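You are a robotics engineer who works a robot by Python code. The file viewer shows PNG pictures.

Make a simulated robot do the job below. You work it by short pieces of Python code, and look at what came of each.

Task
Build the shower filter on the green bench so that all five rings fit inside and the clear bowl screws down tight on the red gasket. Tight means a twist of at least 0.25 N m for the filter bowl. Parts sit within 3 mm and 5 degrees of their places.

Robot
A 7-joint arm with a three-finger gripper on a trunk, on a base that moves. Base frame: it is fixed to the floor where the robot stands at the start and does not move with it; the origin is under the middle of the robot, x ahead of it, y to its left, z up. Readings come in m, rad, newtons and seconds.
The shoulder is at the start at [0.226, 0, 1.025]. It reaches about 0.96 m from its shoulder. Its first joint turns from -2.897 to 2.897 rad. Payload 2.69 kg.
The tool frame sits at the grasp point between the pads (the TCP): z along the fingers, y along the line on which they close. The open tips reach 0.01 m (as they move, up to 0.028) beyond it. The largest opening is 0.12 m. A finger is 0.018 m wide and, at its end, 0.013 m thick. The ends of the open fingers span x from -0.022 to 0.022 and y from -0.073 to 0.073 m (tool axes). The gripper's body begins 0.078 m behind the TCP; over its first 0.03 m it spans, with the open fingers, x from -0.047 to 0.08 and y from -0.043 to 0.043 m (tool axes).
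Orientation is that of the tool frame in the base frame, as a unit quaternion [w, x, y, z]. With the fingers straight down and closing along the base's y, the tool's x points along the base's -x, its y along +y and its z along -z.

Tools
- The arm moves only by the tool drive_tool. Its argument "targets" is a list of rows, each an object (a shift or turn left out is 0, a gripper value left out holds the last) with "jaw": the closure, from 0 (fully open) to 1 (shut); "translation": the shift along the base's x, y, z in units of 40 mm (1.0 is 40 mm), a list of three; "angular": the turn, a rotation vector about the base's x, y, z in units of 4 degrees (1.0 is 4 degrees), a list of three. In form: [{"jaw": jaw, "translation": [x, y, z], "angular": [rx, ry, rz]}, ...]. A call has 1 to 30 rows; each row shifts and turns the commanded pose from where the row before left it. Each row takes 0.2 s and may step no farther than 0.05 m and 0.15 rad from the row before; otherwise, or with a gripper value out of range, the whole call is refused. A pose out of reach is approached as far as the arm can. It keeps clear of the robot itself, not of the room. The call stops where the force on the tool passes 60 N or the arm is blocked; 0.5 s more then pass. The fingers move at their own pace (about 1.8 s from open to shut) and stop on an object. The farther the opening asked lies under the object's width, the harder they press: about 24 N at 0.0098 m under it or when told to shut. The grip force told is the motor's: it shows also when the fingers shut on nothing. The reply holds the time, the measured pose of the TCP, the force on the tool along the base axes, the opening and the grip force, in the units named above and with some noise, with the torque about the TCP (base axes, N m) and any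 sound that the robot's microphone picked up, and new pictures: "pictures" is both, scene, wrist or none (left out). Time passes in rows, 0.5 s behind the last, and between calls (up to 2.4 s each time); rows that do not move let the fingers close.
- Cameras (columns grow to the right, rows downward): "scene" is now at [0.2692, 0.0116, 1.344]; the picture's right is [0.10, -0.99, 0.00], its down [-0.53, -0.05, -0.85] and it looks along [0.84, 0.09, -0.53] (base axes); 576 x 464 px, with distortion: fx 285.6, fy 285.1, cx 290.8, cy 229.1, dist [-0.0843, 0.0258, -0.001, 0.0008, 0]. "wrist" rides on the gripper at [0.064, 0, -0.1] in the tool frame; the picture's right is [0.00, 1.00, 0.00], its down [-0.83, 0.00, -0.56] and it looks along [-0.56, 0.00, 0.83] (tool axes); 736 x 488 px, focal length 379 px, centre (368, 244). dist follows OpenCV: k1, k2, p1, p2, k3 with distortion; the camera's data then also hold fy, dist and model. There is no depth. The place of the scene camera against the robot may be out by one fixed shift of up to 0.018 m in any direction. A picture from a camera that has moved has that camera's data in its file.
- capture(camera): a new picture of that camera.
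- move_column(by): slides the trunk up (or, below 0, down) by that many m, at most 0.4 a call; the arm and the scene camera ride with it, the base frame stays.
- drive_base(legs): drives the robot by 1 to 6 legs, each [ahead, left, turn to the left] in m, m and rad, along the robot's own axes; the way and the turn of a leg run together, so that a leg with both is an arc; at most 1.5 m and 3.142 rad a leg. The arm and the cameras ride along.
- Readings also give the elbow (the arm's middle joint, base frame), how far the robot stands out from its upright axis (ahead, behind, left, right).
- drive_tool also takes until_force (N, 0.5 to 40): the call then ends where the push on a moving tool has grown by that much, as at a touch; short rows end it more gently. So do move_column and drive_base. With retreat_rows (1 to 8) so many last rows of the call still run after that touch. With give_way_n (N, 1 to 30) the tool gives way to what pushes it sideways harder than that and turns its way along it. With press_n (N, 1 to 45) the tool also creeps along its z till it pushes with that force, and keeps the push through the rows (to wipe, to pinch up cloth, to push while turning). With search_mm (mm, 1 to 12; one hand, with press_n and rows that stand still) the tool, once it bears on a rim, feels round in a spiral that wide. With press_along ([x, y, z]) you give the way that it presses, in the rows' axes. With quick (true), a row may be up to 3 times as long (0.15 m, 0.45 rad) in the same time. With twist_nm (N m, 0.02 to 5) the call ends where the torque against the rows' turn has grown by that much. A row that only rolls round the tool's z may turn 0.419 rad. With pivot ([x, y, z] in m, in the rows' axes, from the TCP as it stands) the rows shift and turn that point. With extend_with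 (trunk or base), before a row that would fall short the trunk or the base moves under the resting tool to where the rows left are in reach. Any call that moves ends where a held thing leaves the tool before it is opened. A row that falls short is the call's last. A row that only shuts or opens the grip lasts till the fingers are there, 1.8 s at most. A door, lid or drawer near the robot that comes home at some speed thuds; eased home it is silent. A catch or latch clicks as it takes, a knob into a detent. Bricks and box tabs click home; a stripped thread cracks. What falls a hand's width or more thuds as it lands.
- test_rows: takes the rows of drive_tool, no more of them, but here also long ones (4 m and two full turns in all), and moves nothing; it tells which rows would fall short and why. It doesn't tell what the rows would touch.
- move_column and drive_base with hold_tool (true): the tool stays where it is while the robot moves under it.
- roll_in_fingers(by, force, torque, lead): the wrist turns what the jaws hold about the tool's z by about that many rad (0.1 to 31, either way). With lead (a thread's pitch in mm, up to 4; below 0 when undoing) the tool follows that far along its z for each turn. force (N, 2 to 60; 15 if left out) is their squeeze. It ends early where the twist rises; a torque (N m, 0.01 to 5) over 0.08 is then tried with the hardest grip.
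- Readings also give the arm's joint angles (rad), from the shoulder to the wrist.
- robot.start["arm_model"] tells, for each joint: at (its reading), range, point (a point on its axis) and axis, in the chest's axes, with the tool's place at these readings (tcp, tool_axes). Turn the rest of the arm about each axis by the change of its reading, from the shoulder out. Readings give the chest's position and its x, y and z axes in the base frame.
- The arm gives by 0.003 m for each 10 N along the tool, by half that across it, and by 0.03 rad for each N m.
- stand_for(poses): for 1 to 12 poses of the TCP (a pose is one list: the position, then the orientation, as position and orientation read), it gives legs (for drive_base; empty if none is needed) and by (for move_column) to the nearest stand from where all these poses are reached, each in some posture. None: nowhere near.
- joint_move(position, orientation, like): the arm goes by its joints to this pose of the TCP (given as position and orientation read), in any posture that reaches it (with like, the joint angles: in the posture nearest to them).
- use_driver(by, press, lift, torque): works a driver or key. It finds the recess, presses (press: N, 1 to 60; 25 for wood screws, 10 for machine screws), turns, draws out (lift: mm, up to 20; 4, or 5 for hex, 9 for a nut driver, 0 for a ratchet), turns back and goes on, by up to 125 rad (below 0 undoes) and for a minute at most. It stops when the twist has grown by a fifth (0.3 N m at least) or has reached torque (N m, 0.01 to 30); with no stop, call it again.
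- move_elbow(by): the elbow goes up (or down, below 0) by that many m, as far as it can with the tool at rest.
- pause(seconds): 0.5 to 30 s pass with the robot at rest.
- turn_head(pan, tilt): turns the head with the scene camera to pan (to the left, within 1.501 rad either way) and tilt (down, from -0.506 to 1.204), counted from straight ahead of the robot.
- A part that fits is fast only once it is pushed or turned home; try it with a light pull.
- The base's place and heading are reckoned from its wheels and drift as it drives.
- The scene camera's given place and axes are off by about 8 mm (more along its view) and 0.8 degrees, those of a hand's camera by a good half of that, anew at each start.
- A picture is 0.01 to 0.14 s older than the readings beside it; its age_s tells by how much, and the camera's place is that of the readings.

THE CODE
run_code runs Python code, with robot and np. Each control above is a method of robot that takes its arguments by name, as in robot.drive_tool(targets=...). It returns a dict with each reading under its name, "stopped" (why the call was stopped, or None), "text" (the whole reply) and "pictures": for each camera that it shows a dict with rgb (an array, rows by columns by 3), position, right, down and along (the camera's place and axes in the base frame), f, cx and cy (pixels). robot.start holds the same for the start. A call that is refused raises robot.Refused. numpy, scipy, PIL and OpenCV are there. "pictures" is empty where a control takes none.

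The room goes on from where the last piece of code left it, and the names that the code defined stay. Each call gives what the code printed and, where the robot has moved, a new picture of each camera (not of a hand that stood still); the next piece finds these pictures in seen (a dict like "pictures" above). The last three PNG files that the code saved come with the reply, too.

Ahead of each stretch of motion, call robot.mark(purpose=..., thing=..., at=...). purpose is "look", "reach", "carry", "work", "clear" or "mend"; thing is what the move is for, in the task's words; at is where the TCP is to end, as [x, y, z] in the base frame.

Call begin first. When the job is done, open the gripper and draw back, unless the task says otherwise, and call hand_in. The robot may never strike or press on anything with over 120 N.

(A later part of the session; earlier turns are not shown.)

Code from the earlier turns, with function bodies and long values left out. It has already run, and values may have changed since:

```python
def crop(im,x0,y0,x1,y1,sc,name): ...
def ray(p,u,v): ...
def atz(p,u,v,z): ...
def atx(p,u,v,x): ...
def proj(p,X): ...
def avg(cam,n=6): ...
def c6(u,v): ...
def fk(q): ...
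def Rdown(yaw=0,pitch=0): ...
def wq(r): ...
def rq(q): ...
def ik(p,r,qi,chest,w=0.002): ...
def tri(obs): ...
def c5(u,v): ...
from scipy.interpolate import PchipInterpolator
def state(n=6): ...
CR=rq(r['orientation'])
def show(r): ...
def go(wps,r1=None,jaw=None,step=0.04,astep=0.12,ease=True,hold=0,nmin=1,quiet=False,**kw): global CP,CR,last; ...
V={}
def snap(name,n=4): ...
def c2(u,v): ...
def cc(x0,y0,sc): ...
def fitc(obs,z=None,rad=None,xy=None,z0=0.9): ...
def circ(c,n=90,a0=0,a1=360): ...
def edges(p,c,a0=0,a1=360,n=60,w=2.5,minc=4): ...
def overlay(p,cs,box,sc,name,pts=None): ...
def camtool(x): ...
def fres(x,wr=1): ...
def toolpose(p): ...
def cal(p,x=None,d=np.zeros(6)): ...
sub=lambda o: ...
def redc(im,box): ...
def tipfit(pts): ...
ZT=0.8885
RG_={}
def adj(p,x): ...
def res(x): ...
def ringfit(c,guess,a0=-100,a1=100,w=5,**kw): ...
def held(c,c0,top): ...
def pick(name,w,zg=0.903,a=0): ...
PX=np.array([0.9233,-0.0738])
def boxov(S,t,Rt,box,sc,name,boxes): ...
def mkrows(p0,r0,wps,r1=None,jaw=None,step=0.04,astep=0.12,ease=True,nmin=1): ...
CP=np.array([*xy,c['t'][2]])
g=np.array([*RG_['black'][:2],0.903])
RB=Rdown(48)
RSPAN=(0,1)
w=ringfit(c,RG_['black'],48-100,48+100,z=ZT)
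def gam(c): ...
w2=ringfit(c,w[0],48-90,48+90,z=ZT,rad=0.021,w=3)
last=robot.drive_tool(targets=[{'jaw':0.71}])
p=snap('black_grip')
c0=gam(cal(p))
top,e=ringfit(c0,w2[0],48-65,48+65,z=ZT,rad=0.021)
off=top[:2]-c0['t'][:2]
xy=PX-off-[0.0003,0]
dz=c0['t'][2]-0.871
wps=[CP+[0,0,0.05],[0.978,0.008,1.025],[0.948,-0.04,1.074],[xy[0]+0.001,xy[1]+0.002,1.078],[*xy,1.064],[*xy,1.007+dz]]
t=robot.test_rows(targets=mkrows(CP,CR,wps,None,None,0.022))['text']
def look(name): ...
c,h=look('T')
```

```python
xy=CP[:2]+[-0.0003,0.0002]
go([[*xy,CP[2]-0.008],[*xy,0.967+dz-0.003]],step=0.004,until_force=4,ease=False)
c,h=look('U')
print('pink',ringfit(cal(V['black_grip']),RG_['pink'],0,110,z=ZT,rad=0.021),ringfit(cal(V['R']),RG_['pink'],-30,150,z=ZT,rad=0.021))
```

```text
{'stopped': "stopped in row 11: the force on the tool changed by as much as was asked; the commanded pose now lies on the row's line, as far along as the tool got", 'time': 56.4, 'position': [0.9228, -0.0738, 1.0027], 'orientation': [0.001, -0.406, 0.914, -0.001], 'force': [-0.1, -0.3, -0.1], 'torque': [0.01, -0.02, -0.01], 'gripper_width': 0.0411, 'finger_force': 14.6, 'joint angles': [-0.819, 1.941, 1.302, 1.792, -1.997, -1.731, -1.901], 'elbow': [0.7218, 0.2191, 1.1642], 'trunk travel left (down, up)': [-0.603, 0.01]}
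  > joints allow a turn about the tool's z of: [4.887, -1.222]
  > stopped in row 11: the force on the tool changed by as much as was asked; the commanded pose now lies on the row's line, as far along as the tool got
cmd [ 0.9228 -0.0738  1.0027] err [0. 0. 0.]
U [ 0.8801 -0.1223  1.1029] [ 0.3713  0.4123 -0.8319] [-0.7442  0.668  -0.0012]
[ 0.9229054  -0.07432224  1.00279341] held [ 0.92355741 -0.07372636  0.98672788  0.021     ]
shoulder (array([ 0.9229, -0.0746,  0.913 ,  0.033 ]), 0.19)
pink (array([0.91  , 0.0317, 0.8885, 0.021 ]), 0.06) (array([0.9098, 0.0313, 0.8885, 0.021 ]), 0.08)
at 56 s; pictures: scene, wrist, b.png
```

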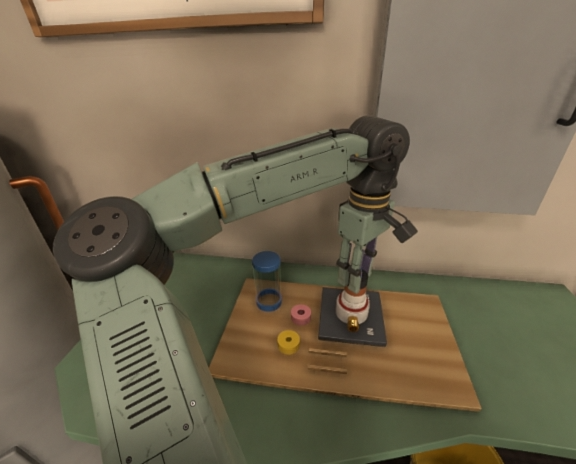

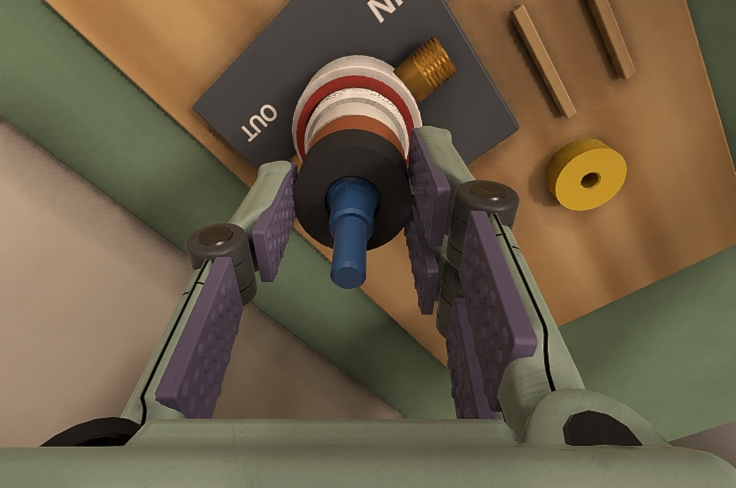

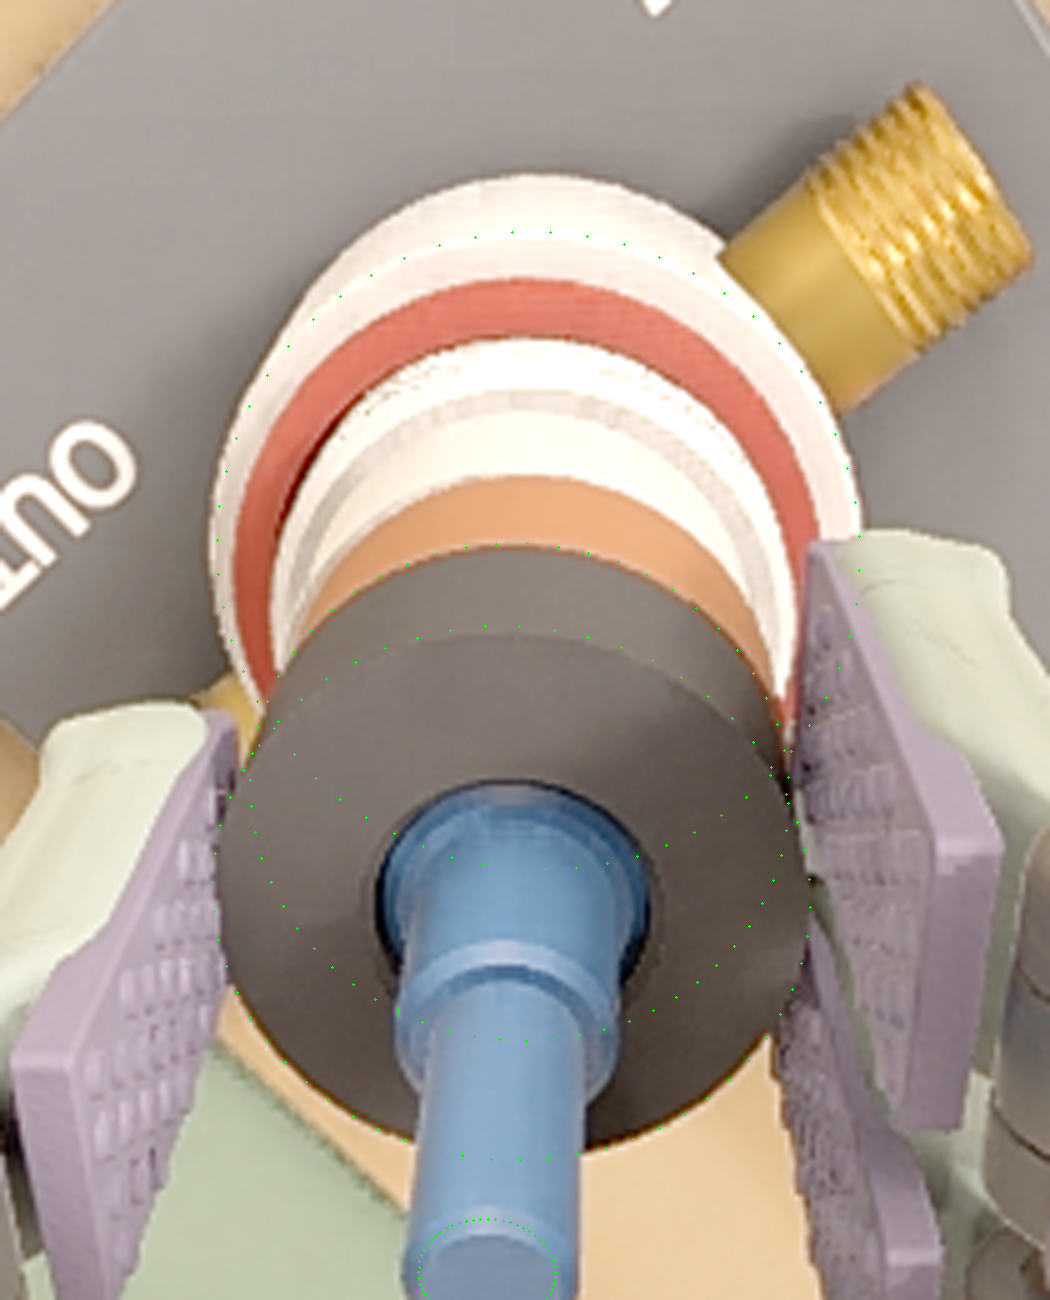

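```python
robot.mark(purpose="clear",thing="black ring",at=[0.922,-0.07,1.06])
last=robot.drive_tool(targets=[{'jaw':0.565}])
p=snap('V');c=cal(p)
CP=np.array([*xy,c['t'][2]])
RG_['pink'][:2]=[0.910,0.0315];g=np.array([*RG_['pink'][:2],0.9035]);RB=Rdown(45)
robot.mark(purpose="reach",thing="pink ring",at=g.round(4).tolist())
wps=[[0.922,-0.074,1.045],[0.920,-0.058,1.068],[0.912,0.008,1.055],[g[0],g[1],1.0],g+[0,0,0.03]]
t=robot.test_rows(targets=mkrows(CP,CR,wps+[g],RB,None,0.022))['text'];print(t)
assert t.startswith('every')
go(wps,RB,step=0.022)
p=snap('W');c=cal(p);print(c['t'])
w=ringfit(c,RG_['pink'],45-100,45+100,z=ZT);print(w)
overlay(c,[w[0]],(170,50,600,350),3,'b.png')
```

```text
V [ 0.8801 -0.1223  1.1029] [ 0.3713  0.4123 -0.8319] [-0.7441  0.668  -0.0011]
every row is in reach
{'stopped': None, 'time': 60.3, 'position': [0.9101, 0.0303, 0.9327], 'orientation': [0.001, -0.381, 0.925, 0.0], 'force': [0.0, 0.4, -1.0], 'torque': [0.0, 0.01, -0.03], 'gripper_width': 0.0522, 'finger_force': 0.1, 'joint angles': [-1.079, 1.782, 1.335, 1.95, -1.855, -1.705, -1.702], 'elbow': [0.6688, 0.2926, 1.1091], 'trunk travel left (down, up)': [-0.603, 0.01]}
  > joints allow a turn about the tool's z of: [4.712, -1.396]
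cmd [0.91   0.0315 0.9335] err [ 0.0001 -0.0012 -0.0008]
W [ 0.8651 -0.0136  1.0328] [ 0.3964  0.3925 -0.83  ] [-0.706   0.7082 -0.0023]
[0.91043044 0.03094764 0.93282889]
(array([0.9107, 0.0312, 0.8885, 0.021 ]), 0.07)
at 60 s; pictures: scene, wrist, b.png
```

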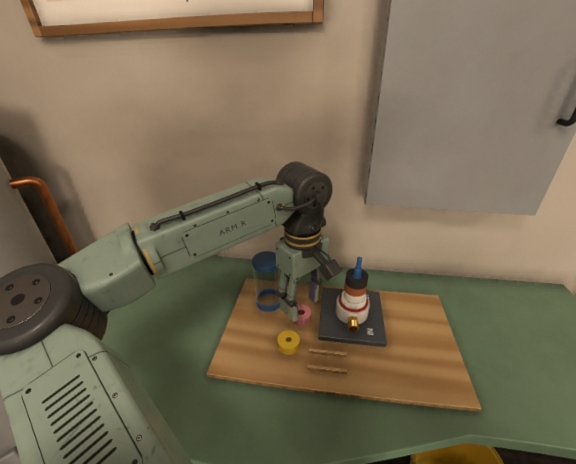

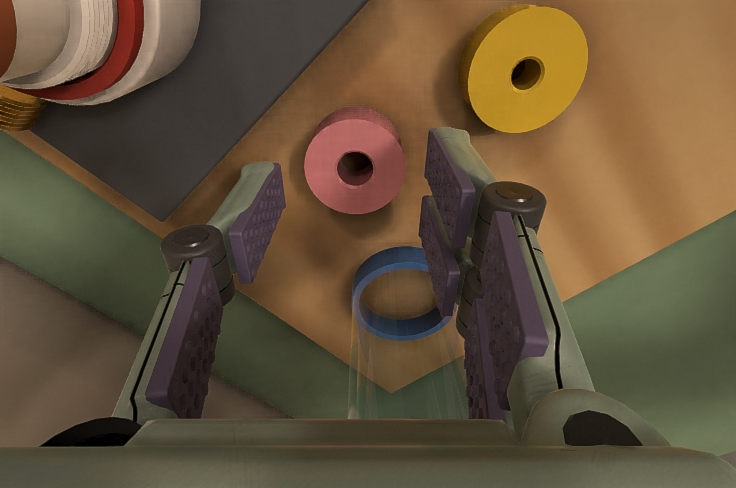

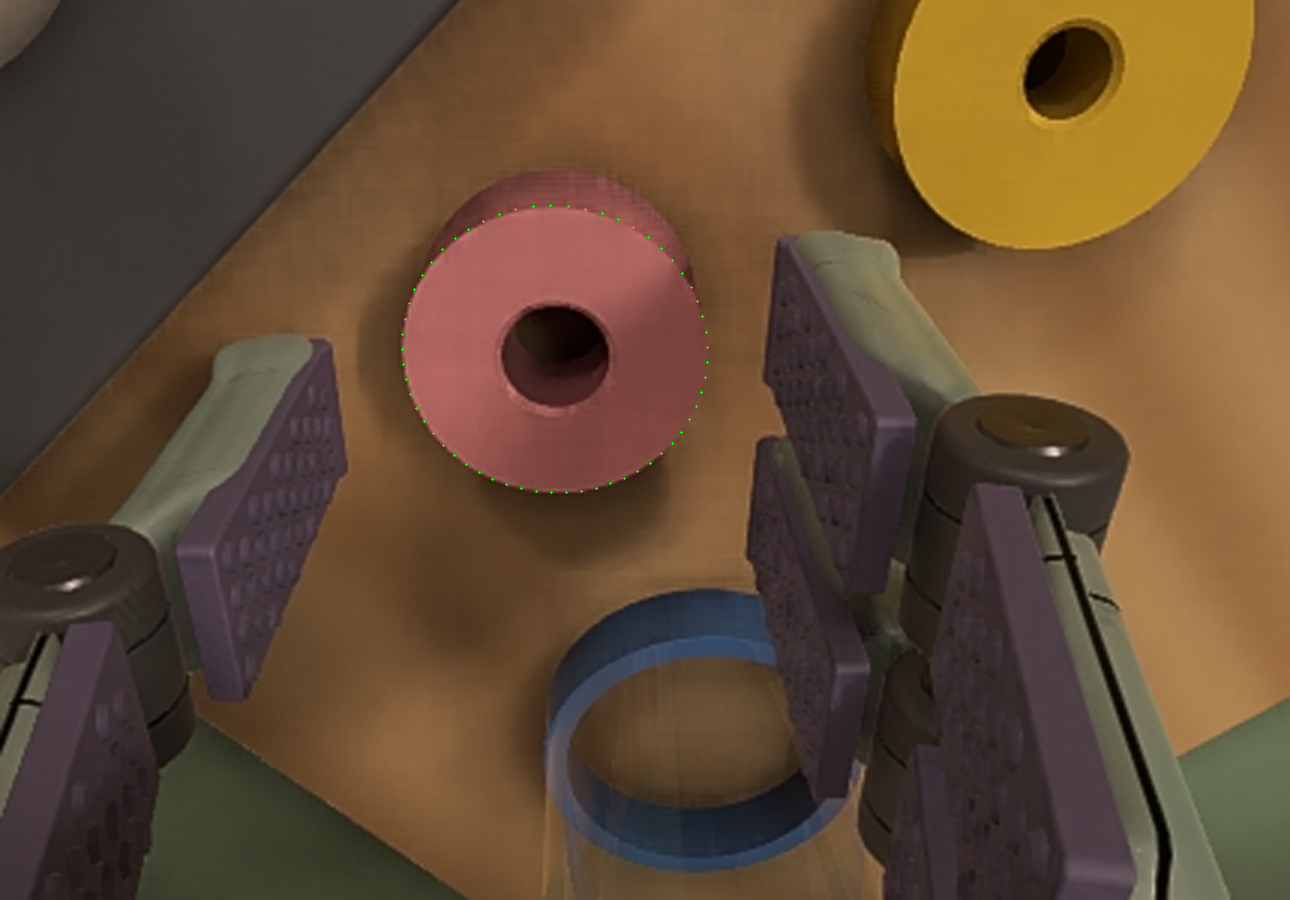

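```python
c0,top=pick('pink',w,0.9035,45)
top,e=ringfit(c0,top,45-65,45+65,z=ZT,rad=0.021,w=2.5)
off=top[:2]-c0['t'][:2];print(off,e);assert np.linalg.norm(off)<0.002
xy=PX-off-[0.0004,-0.0001];dz=c0['t'][2]-0.871
robot.mark(purpose="carry",thing="pink ring",at=[*xy.round(4).tolist(),round(0.9855+dz,4)])
wps=[CP+[0,0,0.05],[0.911,0.018,1.025],[0.917,-0.035,1.074],[xy[0],xy[1]+0.002,1.080],[*xy,1.073],[*xy,1.031+dz]]
t=robot.test_rows(targets=mkrows(CP,CR,wps,None,None,0.022))['text'];print(t)
assert t.startswith('every')
go(wps,step=0.022)
c,h=look('X')
```

```text
pink_pre [ 0.8651 -0.0136  1.0328] [ 0.3964  0.3925 -0.83  ] [-0.706   0.7082 -0.0023]
(array([0.9107, 0.0312, 0.8885, 0.021 ]), 0.08)
{'stopped': None, 'time': 62.2, 'position': [0.9096, 0.0297, 0.9022], 'orientation': [0.001, -0.381, 0.925, 0.0], 'force': [-0.1, 0.4, -0.6], 'torque': [0.0, 0.01, 0.0], 'gripper_width': 0.0408, 'finger_force': 13.7, 'joint angles': [-1.082, 1.738, 1.382, 1.979, -1.798, -1.672, -1.712], 'elbow': [0.6694, 0.2976, 1.0918], 'trunk travel left (down, up)': [-0.603, 0.01]}
  > mean force: [0.06, 0.05, -0.05]
  > joints allow a turn about the tool's z of: [4.712, -1.396]
pink_grip [ 0.8657 -0.0141  1.0018] [ 0.3945  0.3928 -0.8307] [-0.708   0.7062 -0.0023]
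[0.91040556 0.0304078  0.90204931] (array([0.9105, 0.0309, 0.8885, 0.0209]), 0.07)
[-5.56476606e-06  3.92199988e-04] 0.07
every row is in reach
{'stopped': None, 'time': 65.2, 'position': [0.9234, -0.0737, 1.0606], 'orientation': [0.001, -0.381, 0.925, 0.001], 'force': [0.5, -0.1, -1.8], 'torque': [-0.02, 0.01, -0.02], 'gripper_width': 0.0408, 'finger_force': 13.3, 'joint angles': [-0.789, 2.002, 1.225, 1.681, -2.053, -1.834, -1.82], 'elbow': [0.7207, 0.2052, 1.1871], 'trunk travel left (down, up)': [-0.603, 0.01]}
  > joints allow a turn about the tool's z of: [4.887, -1.222]
cmd [ 0.9229 -0.0741  1.062 ] err [ 0.0005  0.0004 -0.0014]
X [ 0.879  -0.1202  1.1607] [ 0.3941  0.3952 -0.8297] [-7.082e-01  7.061e-01 -1.000e-04]
[ 0.92393035 -0.07421301  1.06074649] held [ 0.92391901 -0.0737869   1.04719821  0.021     ]
shoulder (array([ 0.9225, -0.0749,  0.913 ,  0.033 ]), 0.15)
at 65 s; pictures: scene, wrist, a.png, b.png
```

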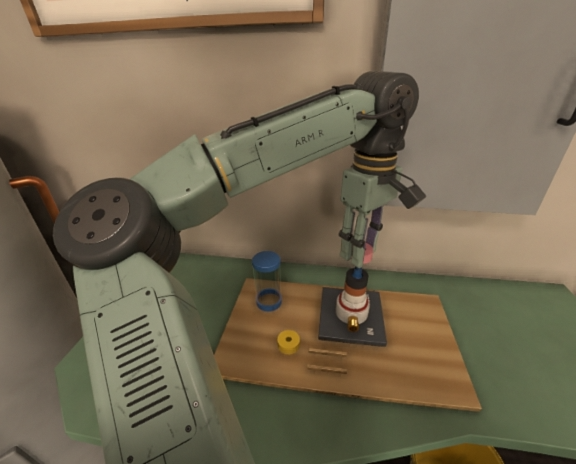

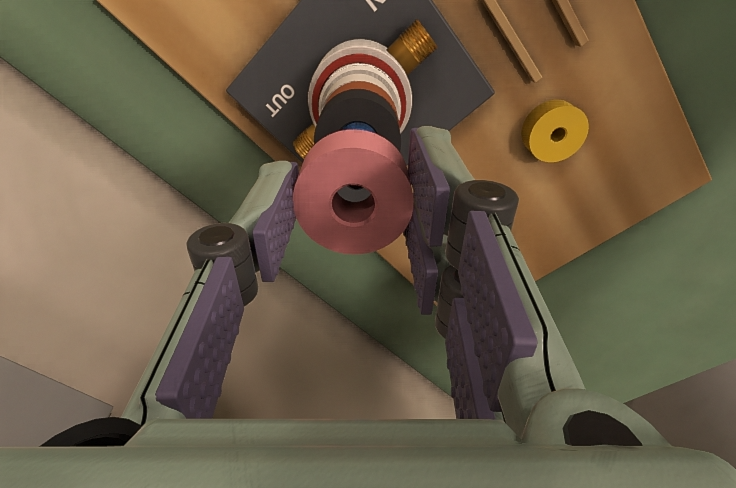

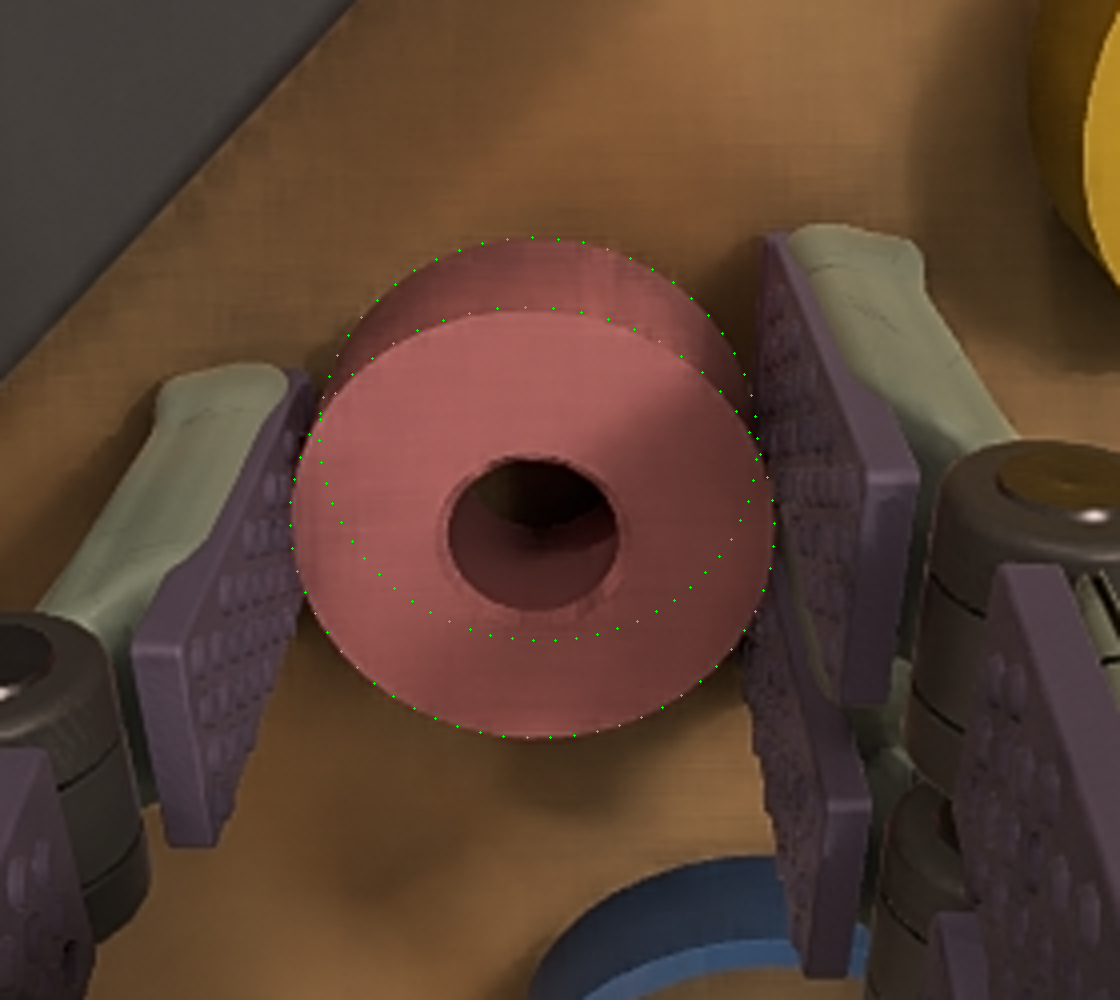

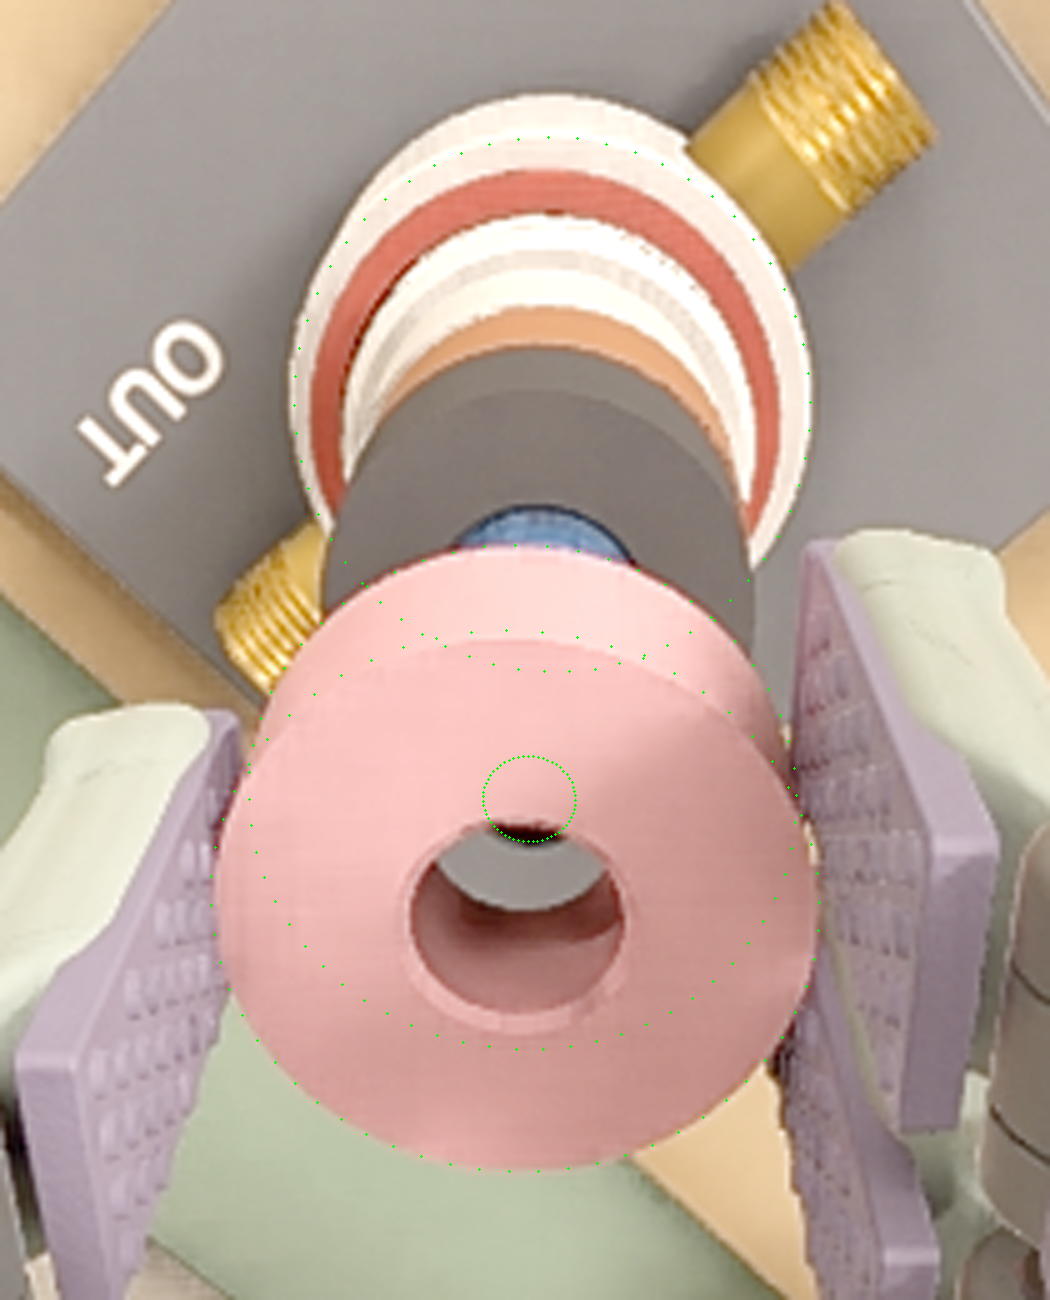

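```python
xy=CP[:2]+[-0.0007,0.0]
go([[*xy,CP[2]-0.008],[*xy,0.9855+dz-0.003]],step=0.004,until_force=4,ease=False)
c,h=look('Y')
print('yellow',ringfit(cal(V['W']),RG_['yellow'],0,200,z=ZT,rad=0.021),ringfit(cal(V['Y']),RG_['yellow'],30,200,z=ZT,rad=0.021,w=3))
```

```text
{'stopped': "stopped in row 13: the force on the tool changed by as much as was asked; the commanded pose now lies on the row's line, as far along as the tool got", 'time': 68.5, 'position': [0.9216, -0.0745, 1.0182], 'orientation': [0.001, -0.381, 0.925, 0.0], 'force': [0.3, 0.2, 0.6], 'torque': [0.0, -0.03, 0.0], 'gripper_width': 0.0408, 'finger_force': 13.9, 'joint angles': [-0.81, 1.951, 1.274, 1.766, -2.009, -1.766, -1.843], 'elbow': [0.7206, 0.2145, 1.1698], 'trunk travel left (down, up)': [-0.602, 0.011]}
  > joints allow a turn about the tool's z of: [4.887, -1.222]
  > stopped in row 13: the force on the tool changed by as much as was asked; the commanded pose now lies on the row's line, as far along as the tool got
cmd [ 0.9216 -0.0745  1.0182] err [0. 0. 0.]
Y [ 0.8768 -0.1194  1.1184] [ 0.3944  0.3942 -0.8301] [-0.7081  0.7061 -0.001 ]
[ 0.92195197 -0.074283    1.01837451] held [ 0.92194583 -0.07387517  1.00482566  0.021     ]
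shoulder (array([ 0.9219, -0.0751,  0.913 ,  0.033 ]), 0.15)
yellow (array([0.8407, 0.0493, 0.8885, 0.021 ]), 0.05) (array([0.8392, 0.0472, 0.8885, 0.021 ]), 0.11)
at 68 s; pictures: scene, wrist, b.png
```

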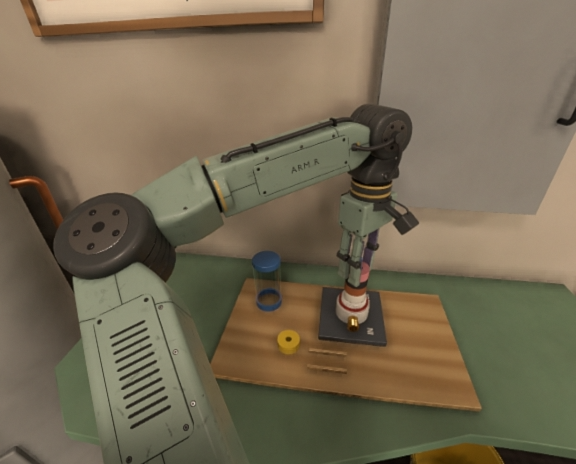

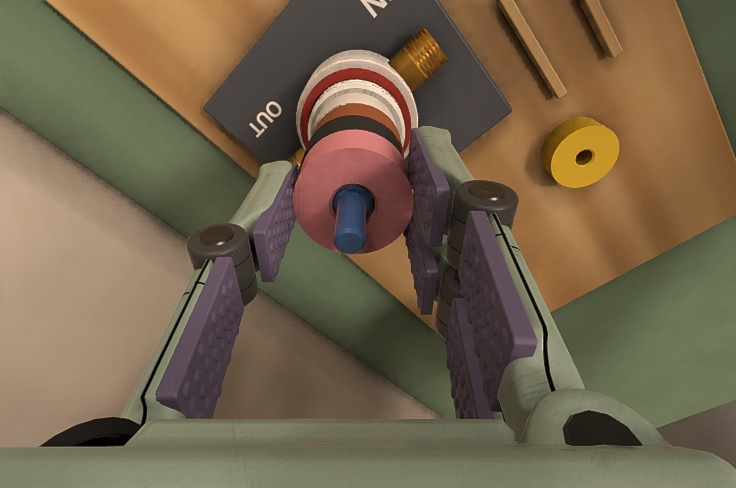

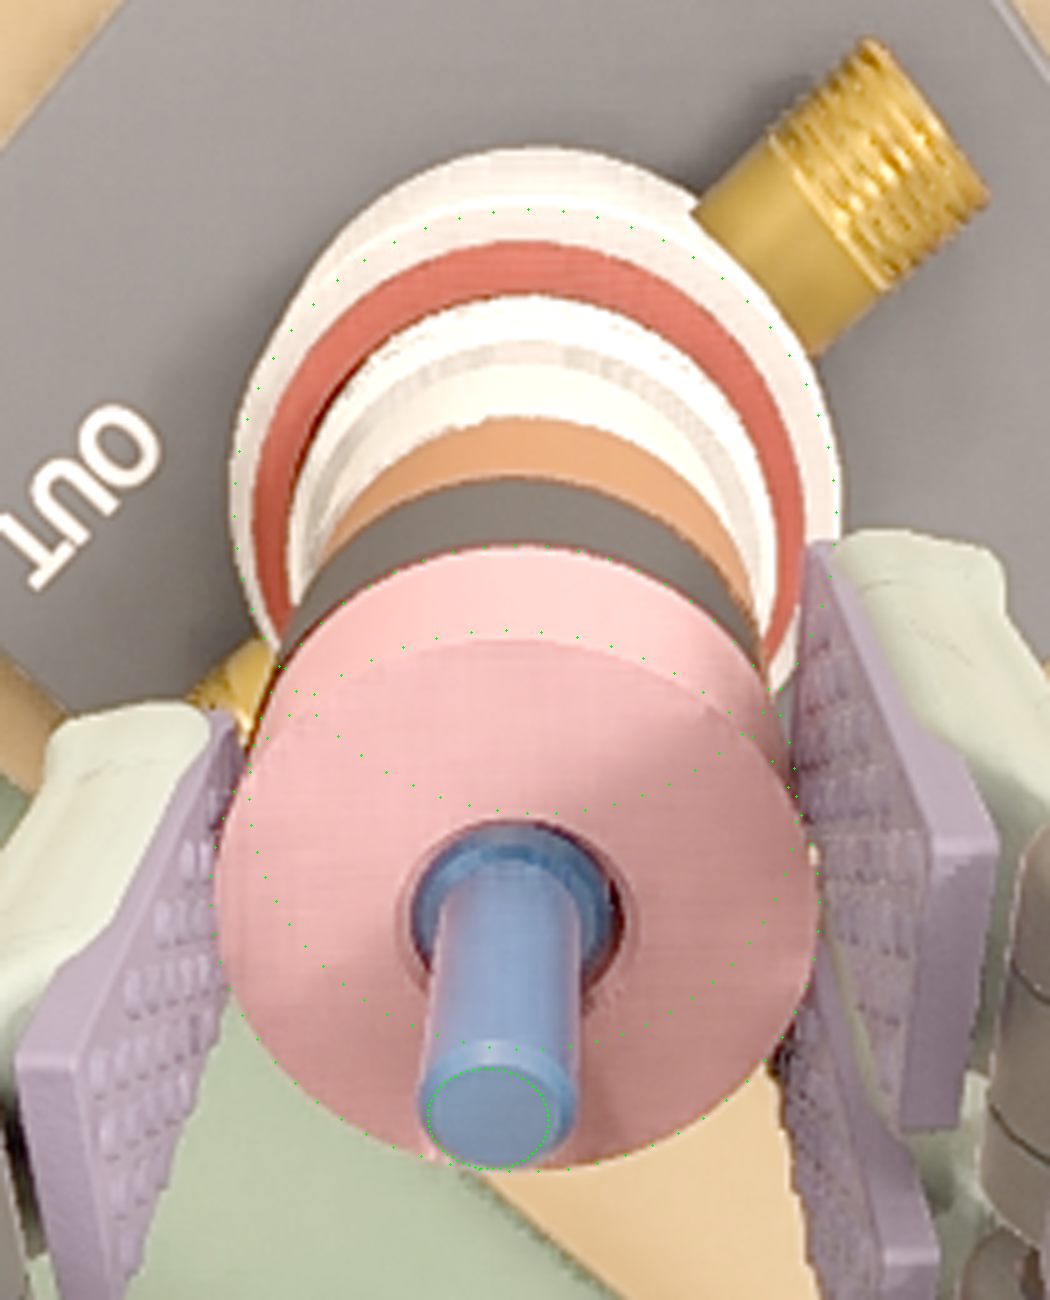

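```python
robot.mark(purpose="clear",thing="pink ring",at=[0.92,-0.07,1.062])
last=robot.drive_tool(targets=[{'jaw':0.55}])
p=snap('Z');c=cal(p)
CP=np.array([*xy,c['t'][2]])
RG_['yellow'][:2]=[0.8405,0.0495];g=np.array([*RG_['yellow'][:2],0.9035])
robot.mark(purpose="reach",thing="yellow ring",at=g.round(4).tolist())
wps=[[0.921,-0.074,1.05],[0.905,-0.058,1.068],[0.862,0.01,1.045],[g[0],g[1],0.985],g+[0,0,0.03]]
t=robot.test_rows(targets=mkrows(CP,CR,wps+[g],None,None,0.024))['text'];print(t)
assert t.startswith('every')
go(wps,step=0.024)
p=snap('AA');c=cal(p);print(c['t'])
w=ringfit(c,RG_['yellow'],45-100,45+100,z=ZT);print(w)
overlay(c,[w[0]],(170,50,600,350),3,'b.png')
```

```text
Z [ 0.8768 -0.1194  1.1184] [ 0.3943  0.3942 -0.8302] [-0.708   0.7062 -0.0008]
every row is in reach
{'stopped': None, 'time': 72.3, 'position': [0.84, 0.0508, 0.9327], 'orientation': [0.001, -0.381, 0.925, 0.001], 'force': [0.4, 0.2, 0.2], 'torque': [0.05, -0.02, -0.02], 'gripper_width': 0.0538, 'finger_force': 0.0, 'joint angles': [-1.264, 1.801, 1.272, 2.168, -1.929, -1.679, -1.745], 'elbow': [0.6083, 0.3219, 1.1184], 'trunk travel left (down, up)': [-0.602, 0.011]}
  > joints allow a turn about the tool's z of: [4.712, -1.222]
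cmd [0.8405 0.0495 0.9335] err [-0.0005  0.0013 -0.0008]
AA [0.7954 0.004  1.0346] [ 0.395   0.3951 -0.8294] [-0.7084  0.7058 -0.0011]
[0.84046374 0.05013204 0.93375946]
(array([0.8402, 0.0509, 0.8885, 0.0209]), 0.07)
at 72 s; pictures: scene, wrist, b.png
```

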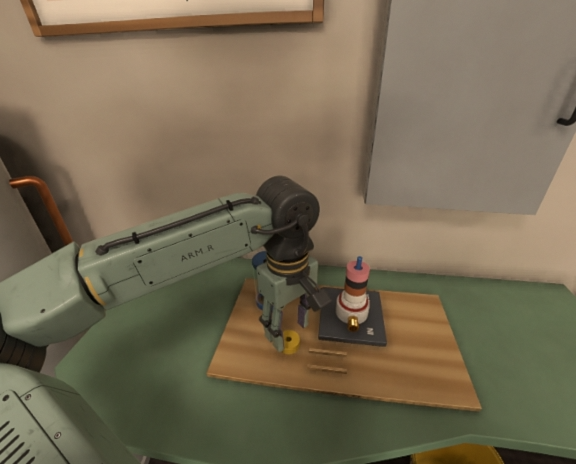

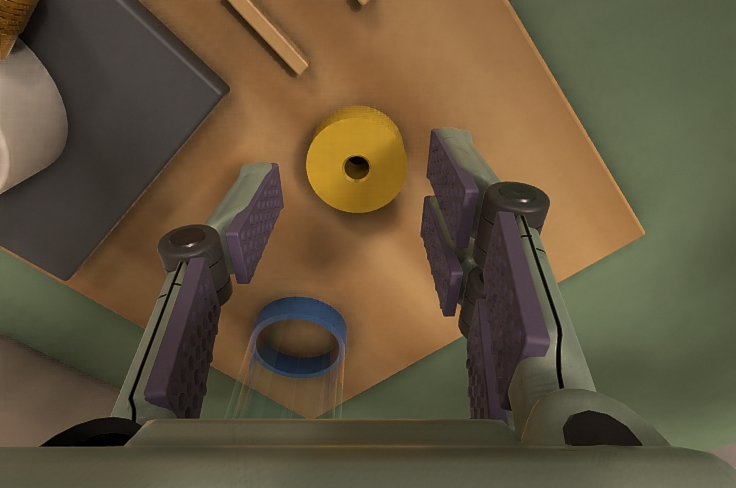

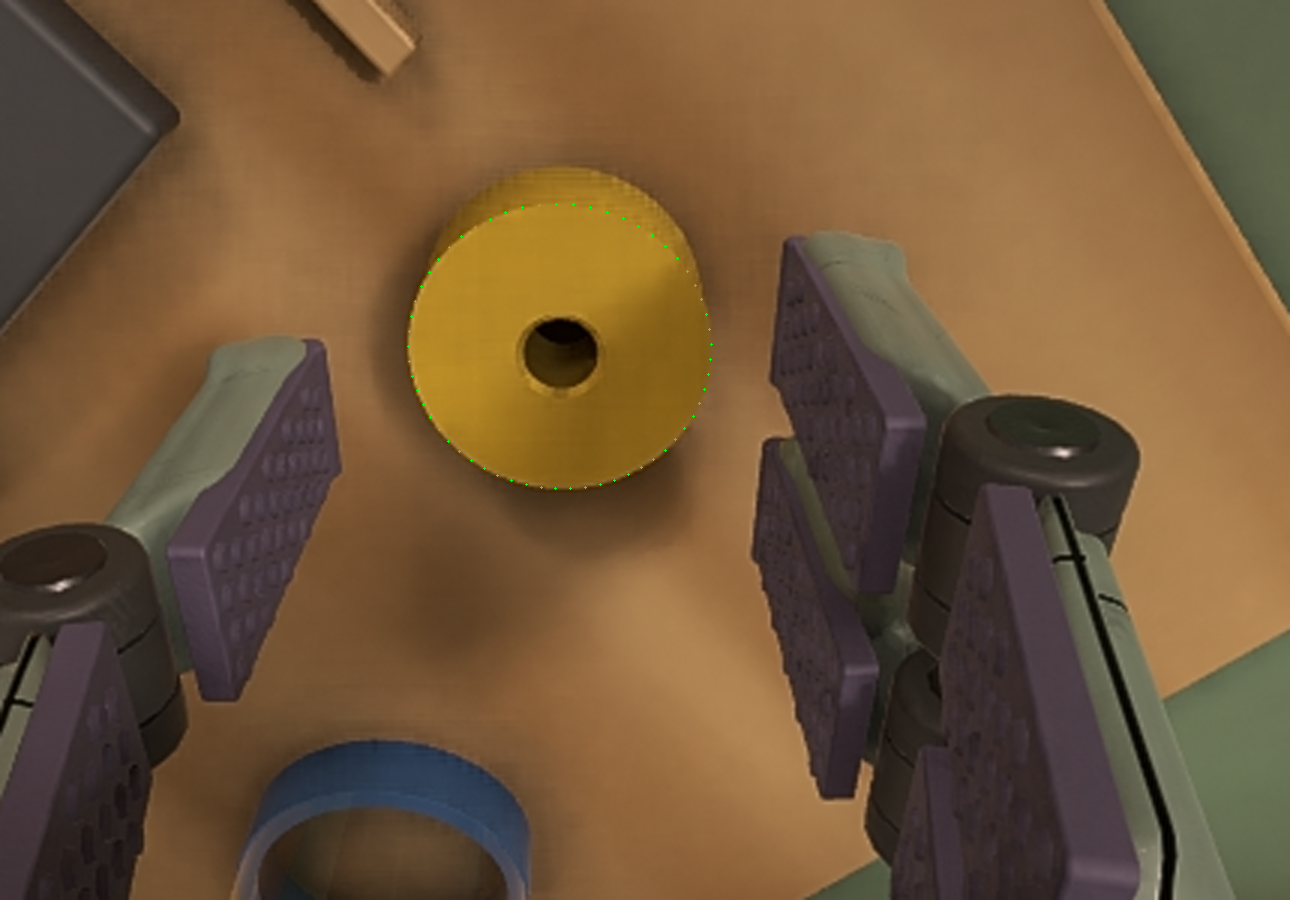

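```python
c0,top=pick('yellow',w,0.9035,45)
top,e=ringfit(c0,top,45-65,45+65,z=ZT,rad=0.021,w=2.5)
off=top[:2]-c0['t'][:2];print(off,e);assert np.linalg.norm(off)<0.002
PX=np.array([0.9230,-0.0737]);xy=PX-off;dz=c0['t'][2]-0.871
robot.mark(purpose="carry",thing="yellow ring",at=[*xy.round(4).tolist(),round(1.0035+dz,4)])
wps=[CP+[0.002,-0.002,0.045],[0.858,0.022,1.025],[0.897,-0.036,1.074],[xy[0]-0.001,xy[1]+0.002,1.081],[*xy,1.074],[*xy,1.033+dz]]
t=robot.test_rows(targets=mkrows(CP,CR,wps,None,None,0.022))['text'];print(t)
assert t.startswith('every')
go(wps,step=0.022)
c,h=look('AB')
cn=cal(V['AB'])
for nm,cx in (('AB',cn),('Z',cal(V['Z']))):
    print(nm,'pink top',ringfit(cx,[*PX,1.0035,0.021],45+110,45+250,z=1.0035,rad=0.021,w=3),'gasket',ringfit(cx,[*PX+[.0008,0],0.914,0.03],45+100,45+260,z=0.914,rad=0.03,w=2.5))
overlay(cn,[[*PX,1.0035,0.021],[*PX,1.0035,0.0085],h],(250,20,460,280),5,'b.png')
```

```text
yellow_pre [0.7954 0.004  1.0346] [ 0.395   0.3951 -0.8294] [-0.7084  0.7058 -0.0011]
(array([0.8402, 0.0509, 0.8885, 0.0209]), 0.07)
{'stopped': None, 'time': 74.3, 'position': [0.841, 0.0487, 0.9033], 'orientation': [0.001, -0.381, 0.925, 0.001], 'force': [1.3, -0.4, 0.6], 'torque': [-0.03, 0.03, 0.0], 'gripper_width': 0.0409, 'finger_force': 12.4, 'joint angles': [-1.271, 1.773, 1.339, 2.199, -1.869, -1.634, -1.749], 'elbow': [0.6109, 0.3241, 1.105], 'trunk travel left (down, up)': [-0.602, 0.011]}
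  > mean force: [-0.08, -0.13, 0.42]
  > joints allow a turn about the tool's z of: [4.712, -1.222]
yellow_grip [0.7952 0.0036 1.0035] [ 0.3944  0.3942 -0.8301] [-7.076e-01  7.066e-01 -7.000e-04]
[0.84084037 0.04884567 0.90348225] (array([0.8404, 0.0487, 0.8885, 0.021 ]), 0.06)
[-3.40374374e-04 -4.56747897e-05] 0.06
every row is in reach
{'stopped': None, 'time': 77.5, 'position': [0.9249, -0.0734, 1.0661], 'orientation': [0.002, -0.381, 0.925, 0.0], 'force': [0.1, -0.5, -0.7], 'torque': [0.0, 0.01, 0.02], 'gripper_width': 0.0409, 'finger_force': 12.5, 'joint angles': [-0.803, 2.049, 1.253, 1.667, -2.089, -1.805, -1.791], 'elbow': [0.7162, 0.2027, 1.2012], 'trunk travel left (down, up)': [-0.602, 0.011]}
  > joints allow a turn about the tool's z of: [4.887, -1.222]
cmd [ 0.9233 -0.0737  1.0655] err [0.0016 0.0003 0.0006]
AB [ 0.8791 -0.1187  1.1664] [ 0.3941  0.3946 -0.83  ] [-0.7084  0.7058 -0.0008]
[ 0.92477356 -0.07335452  1.0663473 ] held [ 0.92444811 -0.07340542  1.05136473  0.021     ]
shoulder (array([ 0.9221, -0.0755,  0.913 ,  0.033 ]), 0.68)
AB pink top (array([ 0.9229, -0.0737,  1.0035,  0.021 ]), 0.26) gasket (array([ 0.924 , -0.0747,  0.914 ,  0.03  ]), 0.11)
Z pink top (array([ 0.9227, -0.0732,  1.0035,  0.021 ]), 0.28) gasket (array([ 0.9237, -0.0741,  0.914 ,  0.03  ]), 0.11)
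at 78 s; pictures: scene, wrist, a.png, b.png
```

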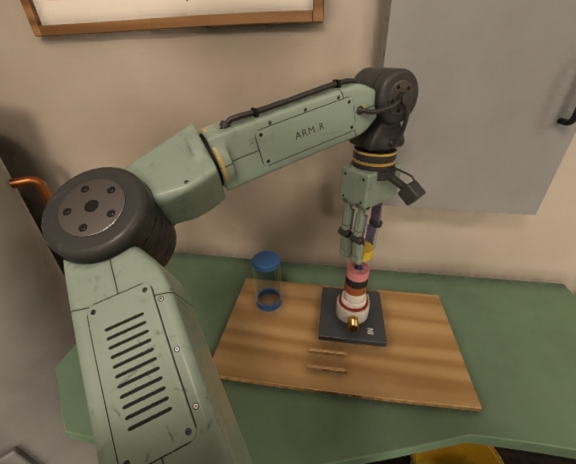

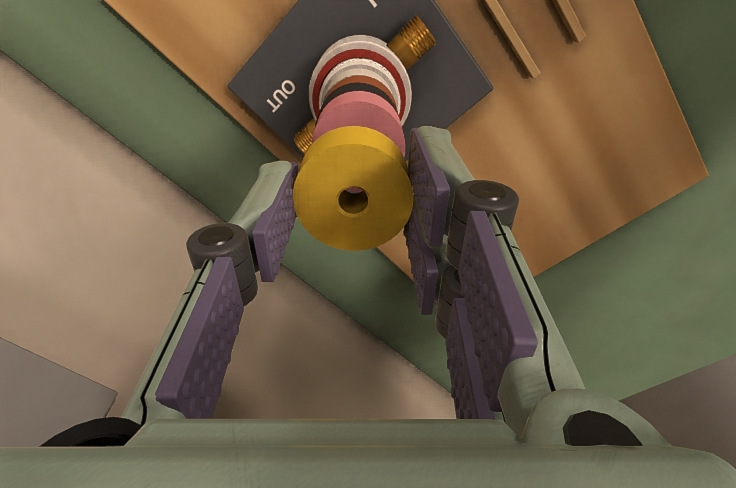

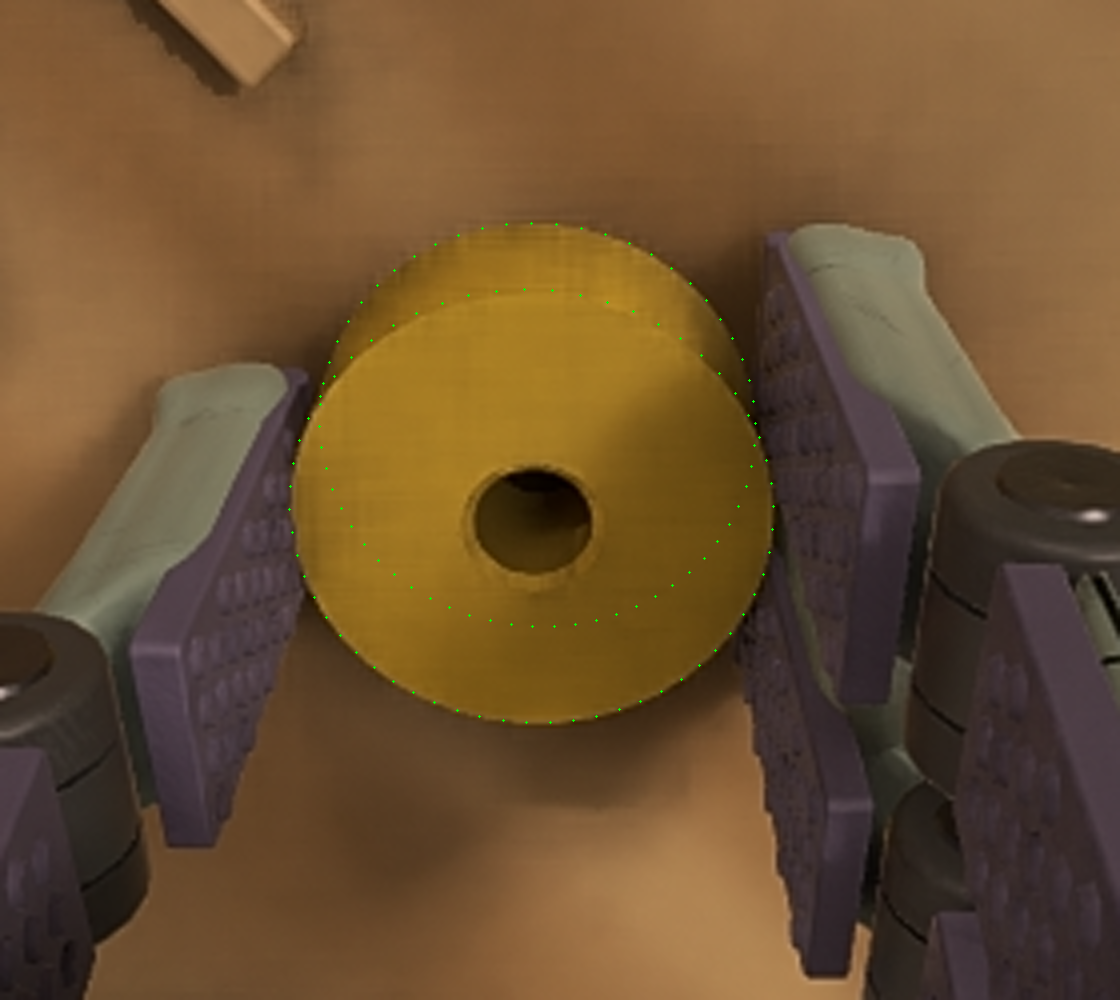

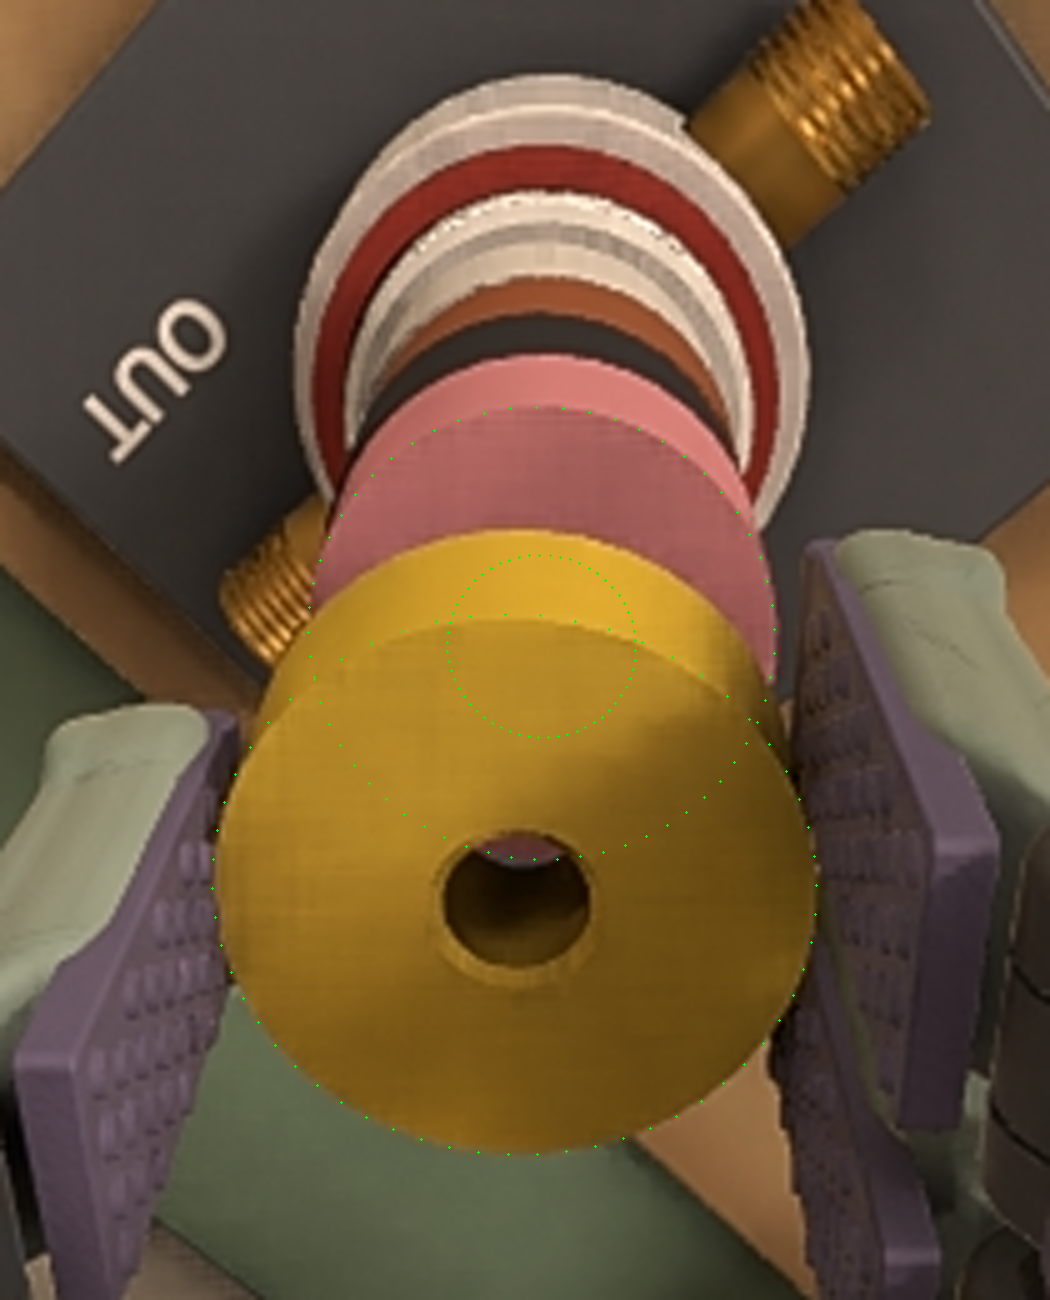

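```python
xy=CP[:2]+[-0.0011,-0.0005]
go([[*xy,CP[2]-0.003],[*xy,1.0035+dz-0.003]],step=0.0033,until_force=4,ease=False)
c,h=look('AC')
```

```text
{'stopped': "stopped in row 10: the force on the tool changed by as much as was asked; the commanded pose now lies on the row's line, as far along as the tool got", 'time': 80.2, 'position': [0.9232, -0.074, 1.0375], 'orientation': [0.002, -0.381, 0.925, 0.001], 'force': [0.4, 0.1, 0.2], 'torque': [0.02, -0.01, 0.04], 'gripper_width': 0.0409, 'finger_force': 12.7, 'joint angles': [-0.815, 2.019, 1.285, 1.728, -2.065, -1.756, -1.812], 'elbow': [0.7127, 0.2096, 1.1918], 'trunk travel left (down, up)': [-0.602, 0.011]}
  > joints allow a turn about the tool's z of: [4.887, -1.222]
  > stopped in row 10: the force on the tool changed by as much as was asked; the commanded pose now lies on the row's line, as far along as the tool got
cmd [ 0.9232 -0.074   1.0375] err [0. 0. 0.]
AC [ 0.8775 -0.1206  1.1373] [ 0.395   0.3958 -0.829 ] [-7.078e-01  7.064e-01  1.000e-04]
[ 0.92314415 -0.07452565  1.03754265] held [ 0.92282121 -0.07454903  1.02255996  0.021     ]
shoulder (array([ 0.9223, -0.075 ,  0.913 ,  0.033 ]), 0.19)
at 80 s; pictures: scene, wrist, b.png
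```

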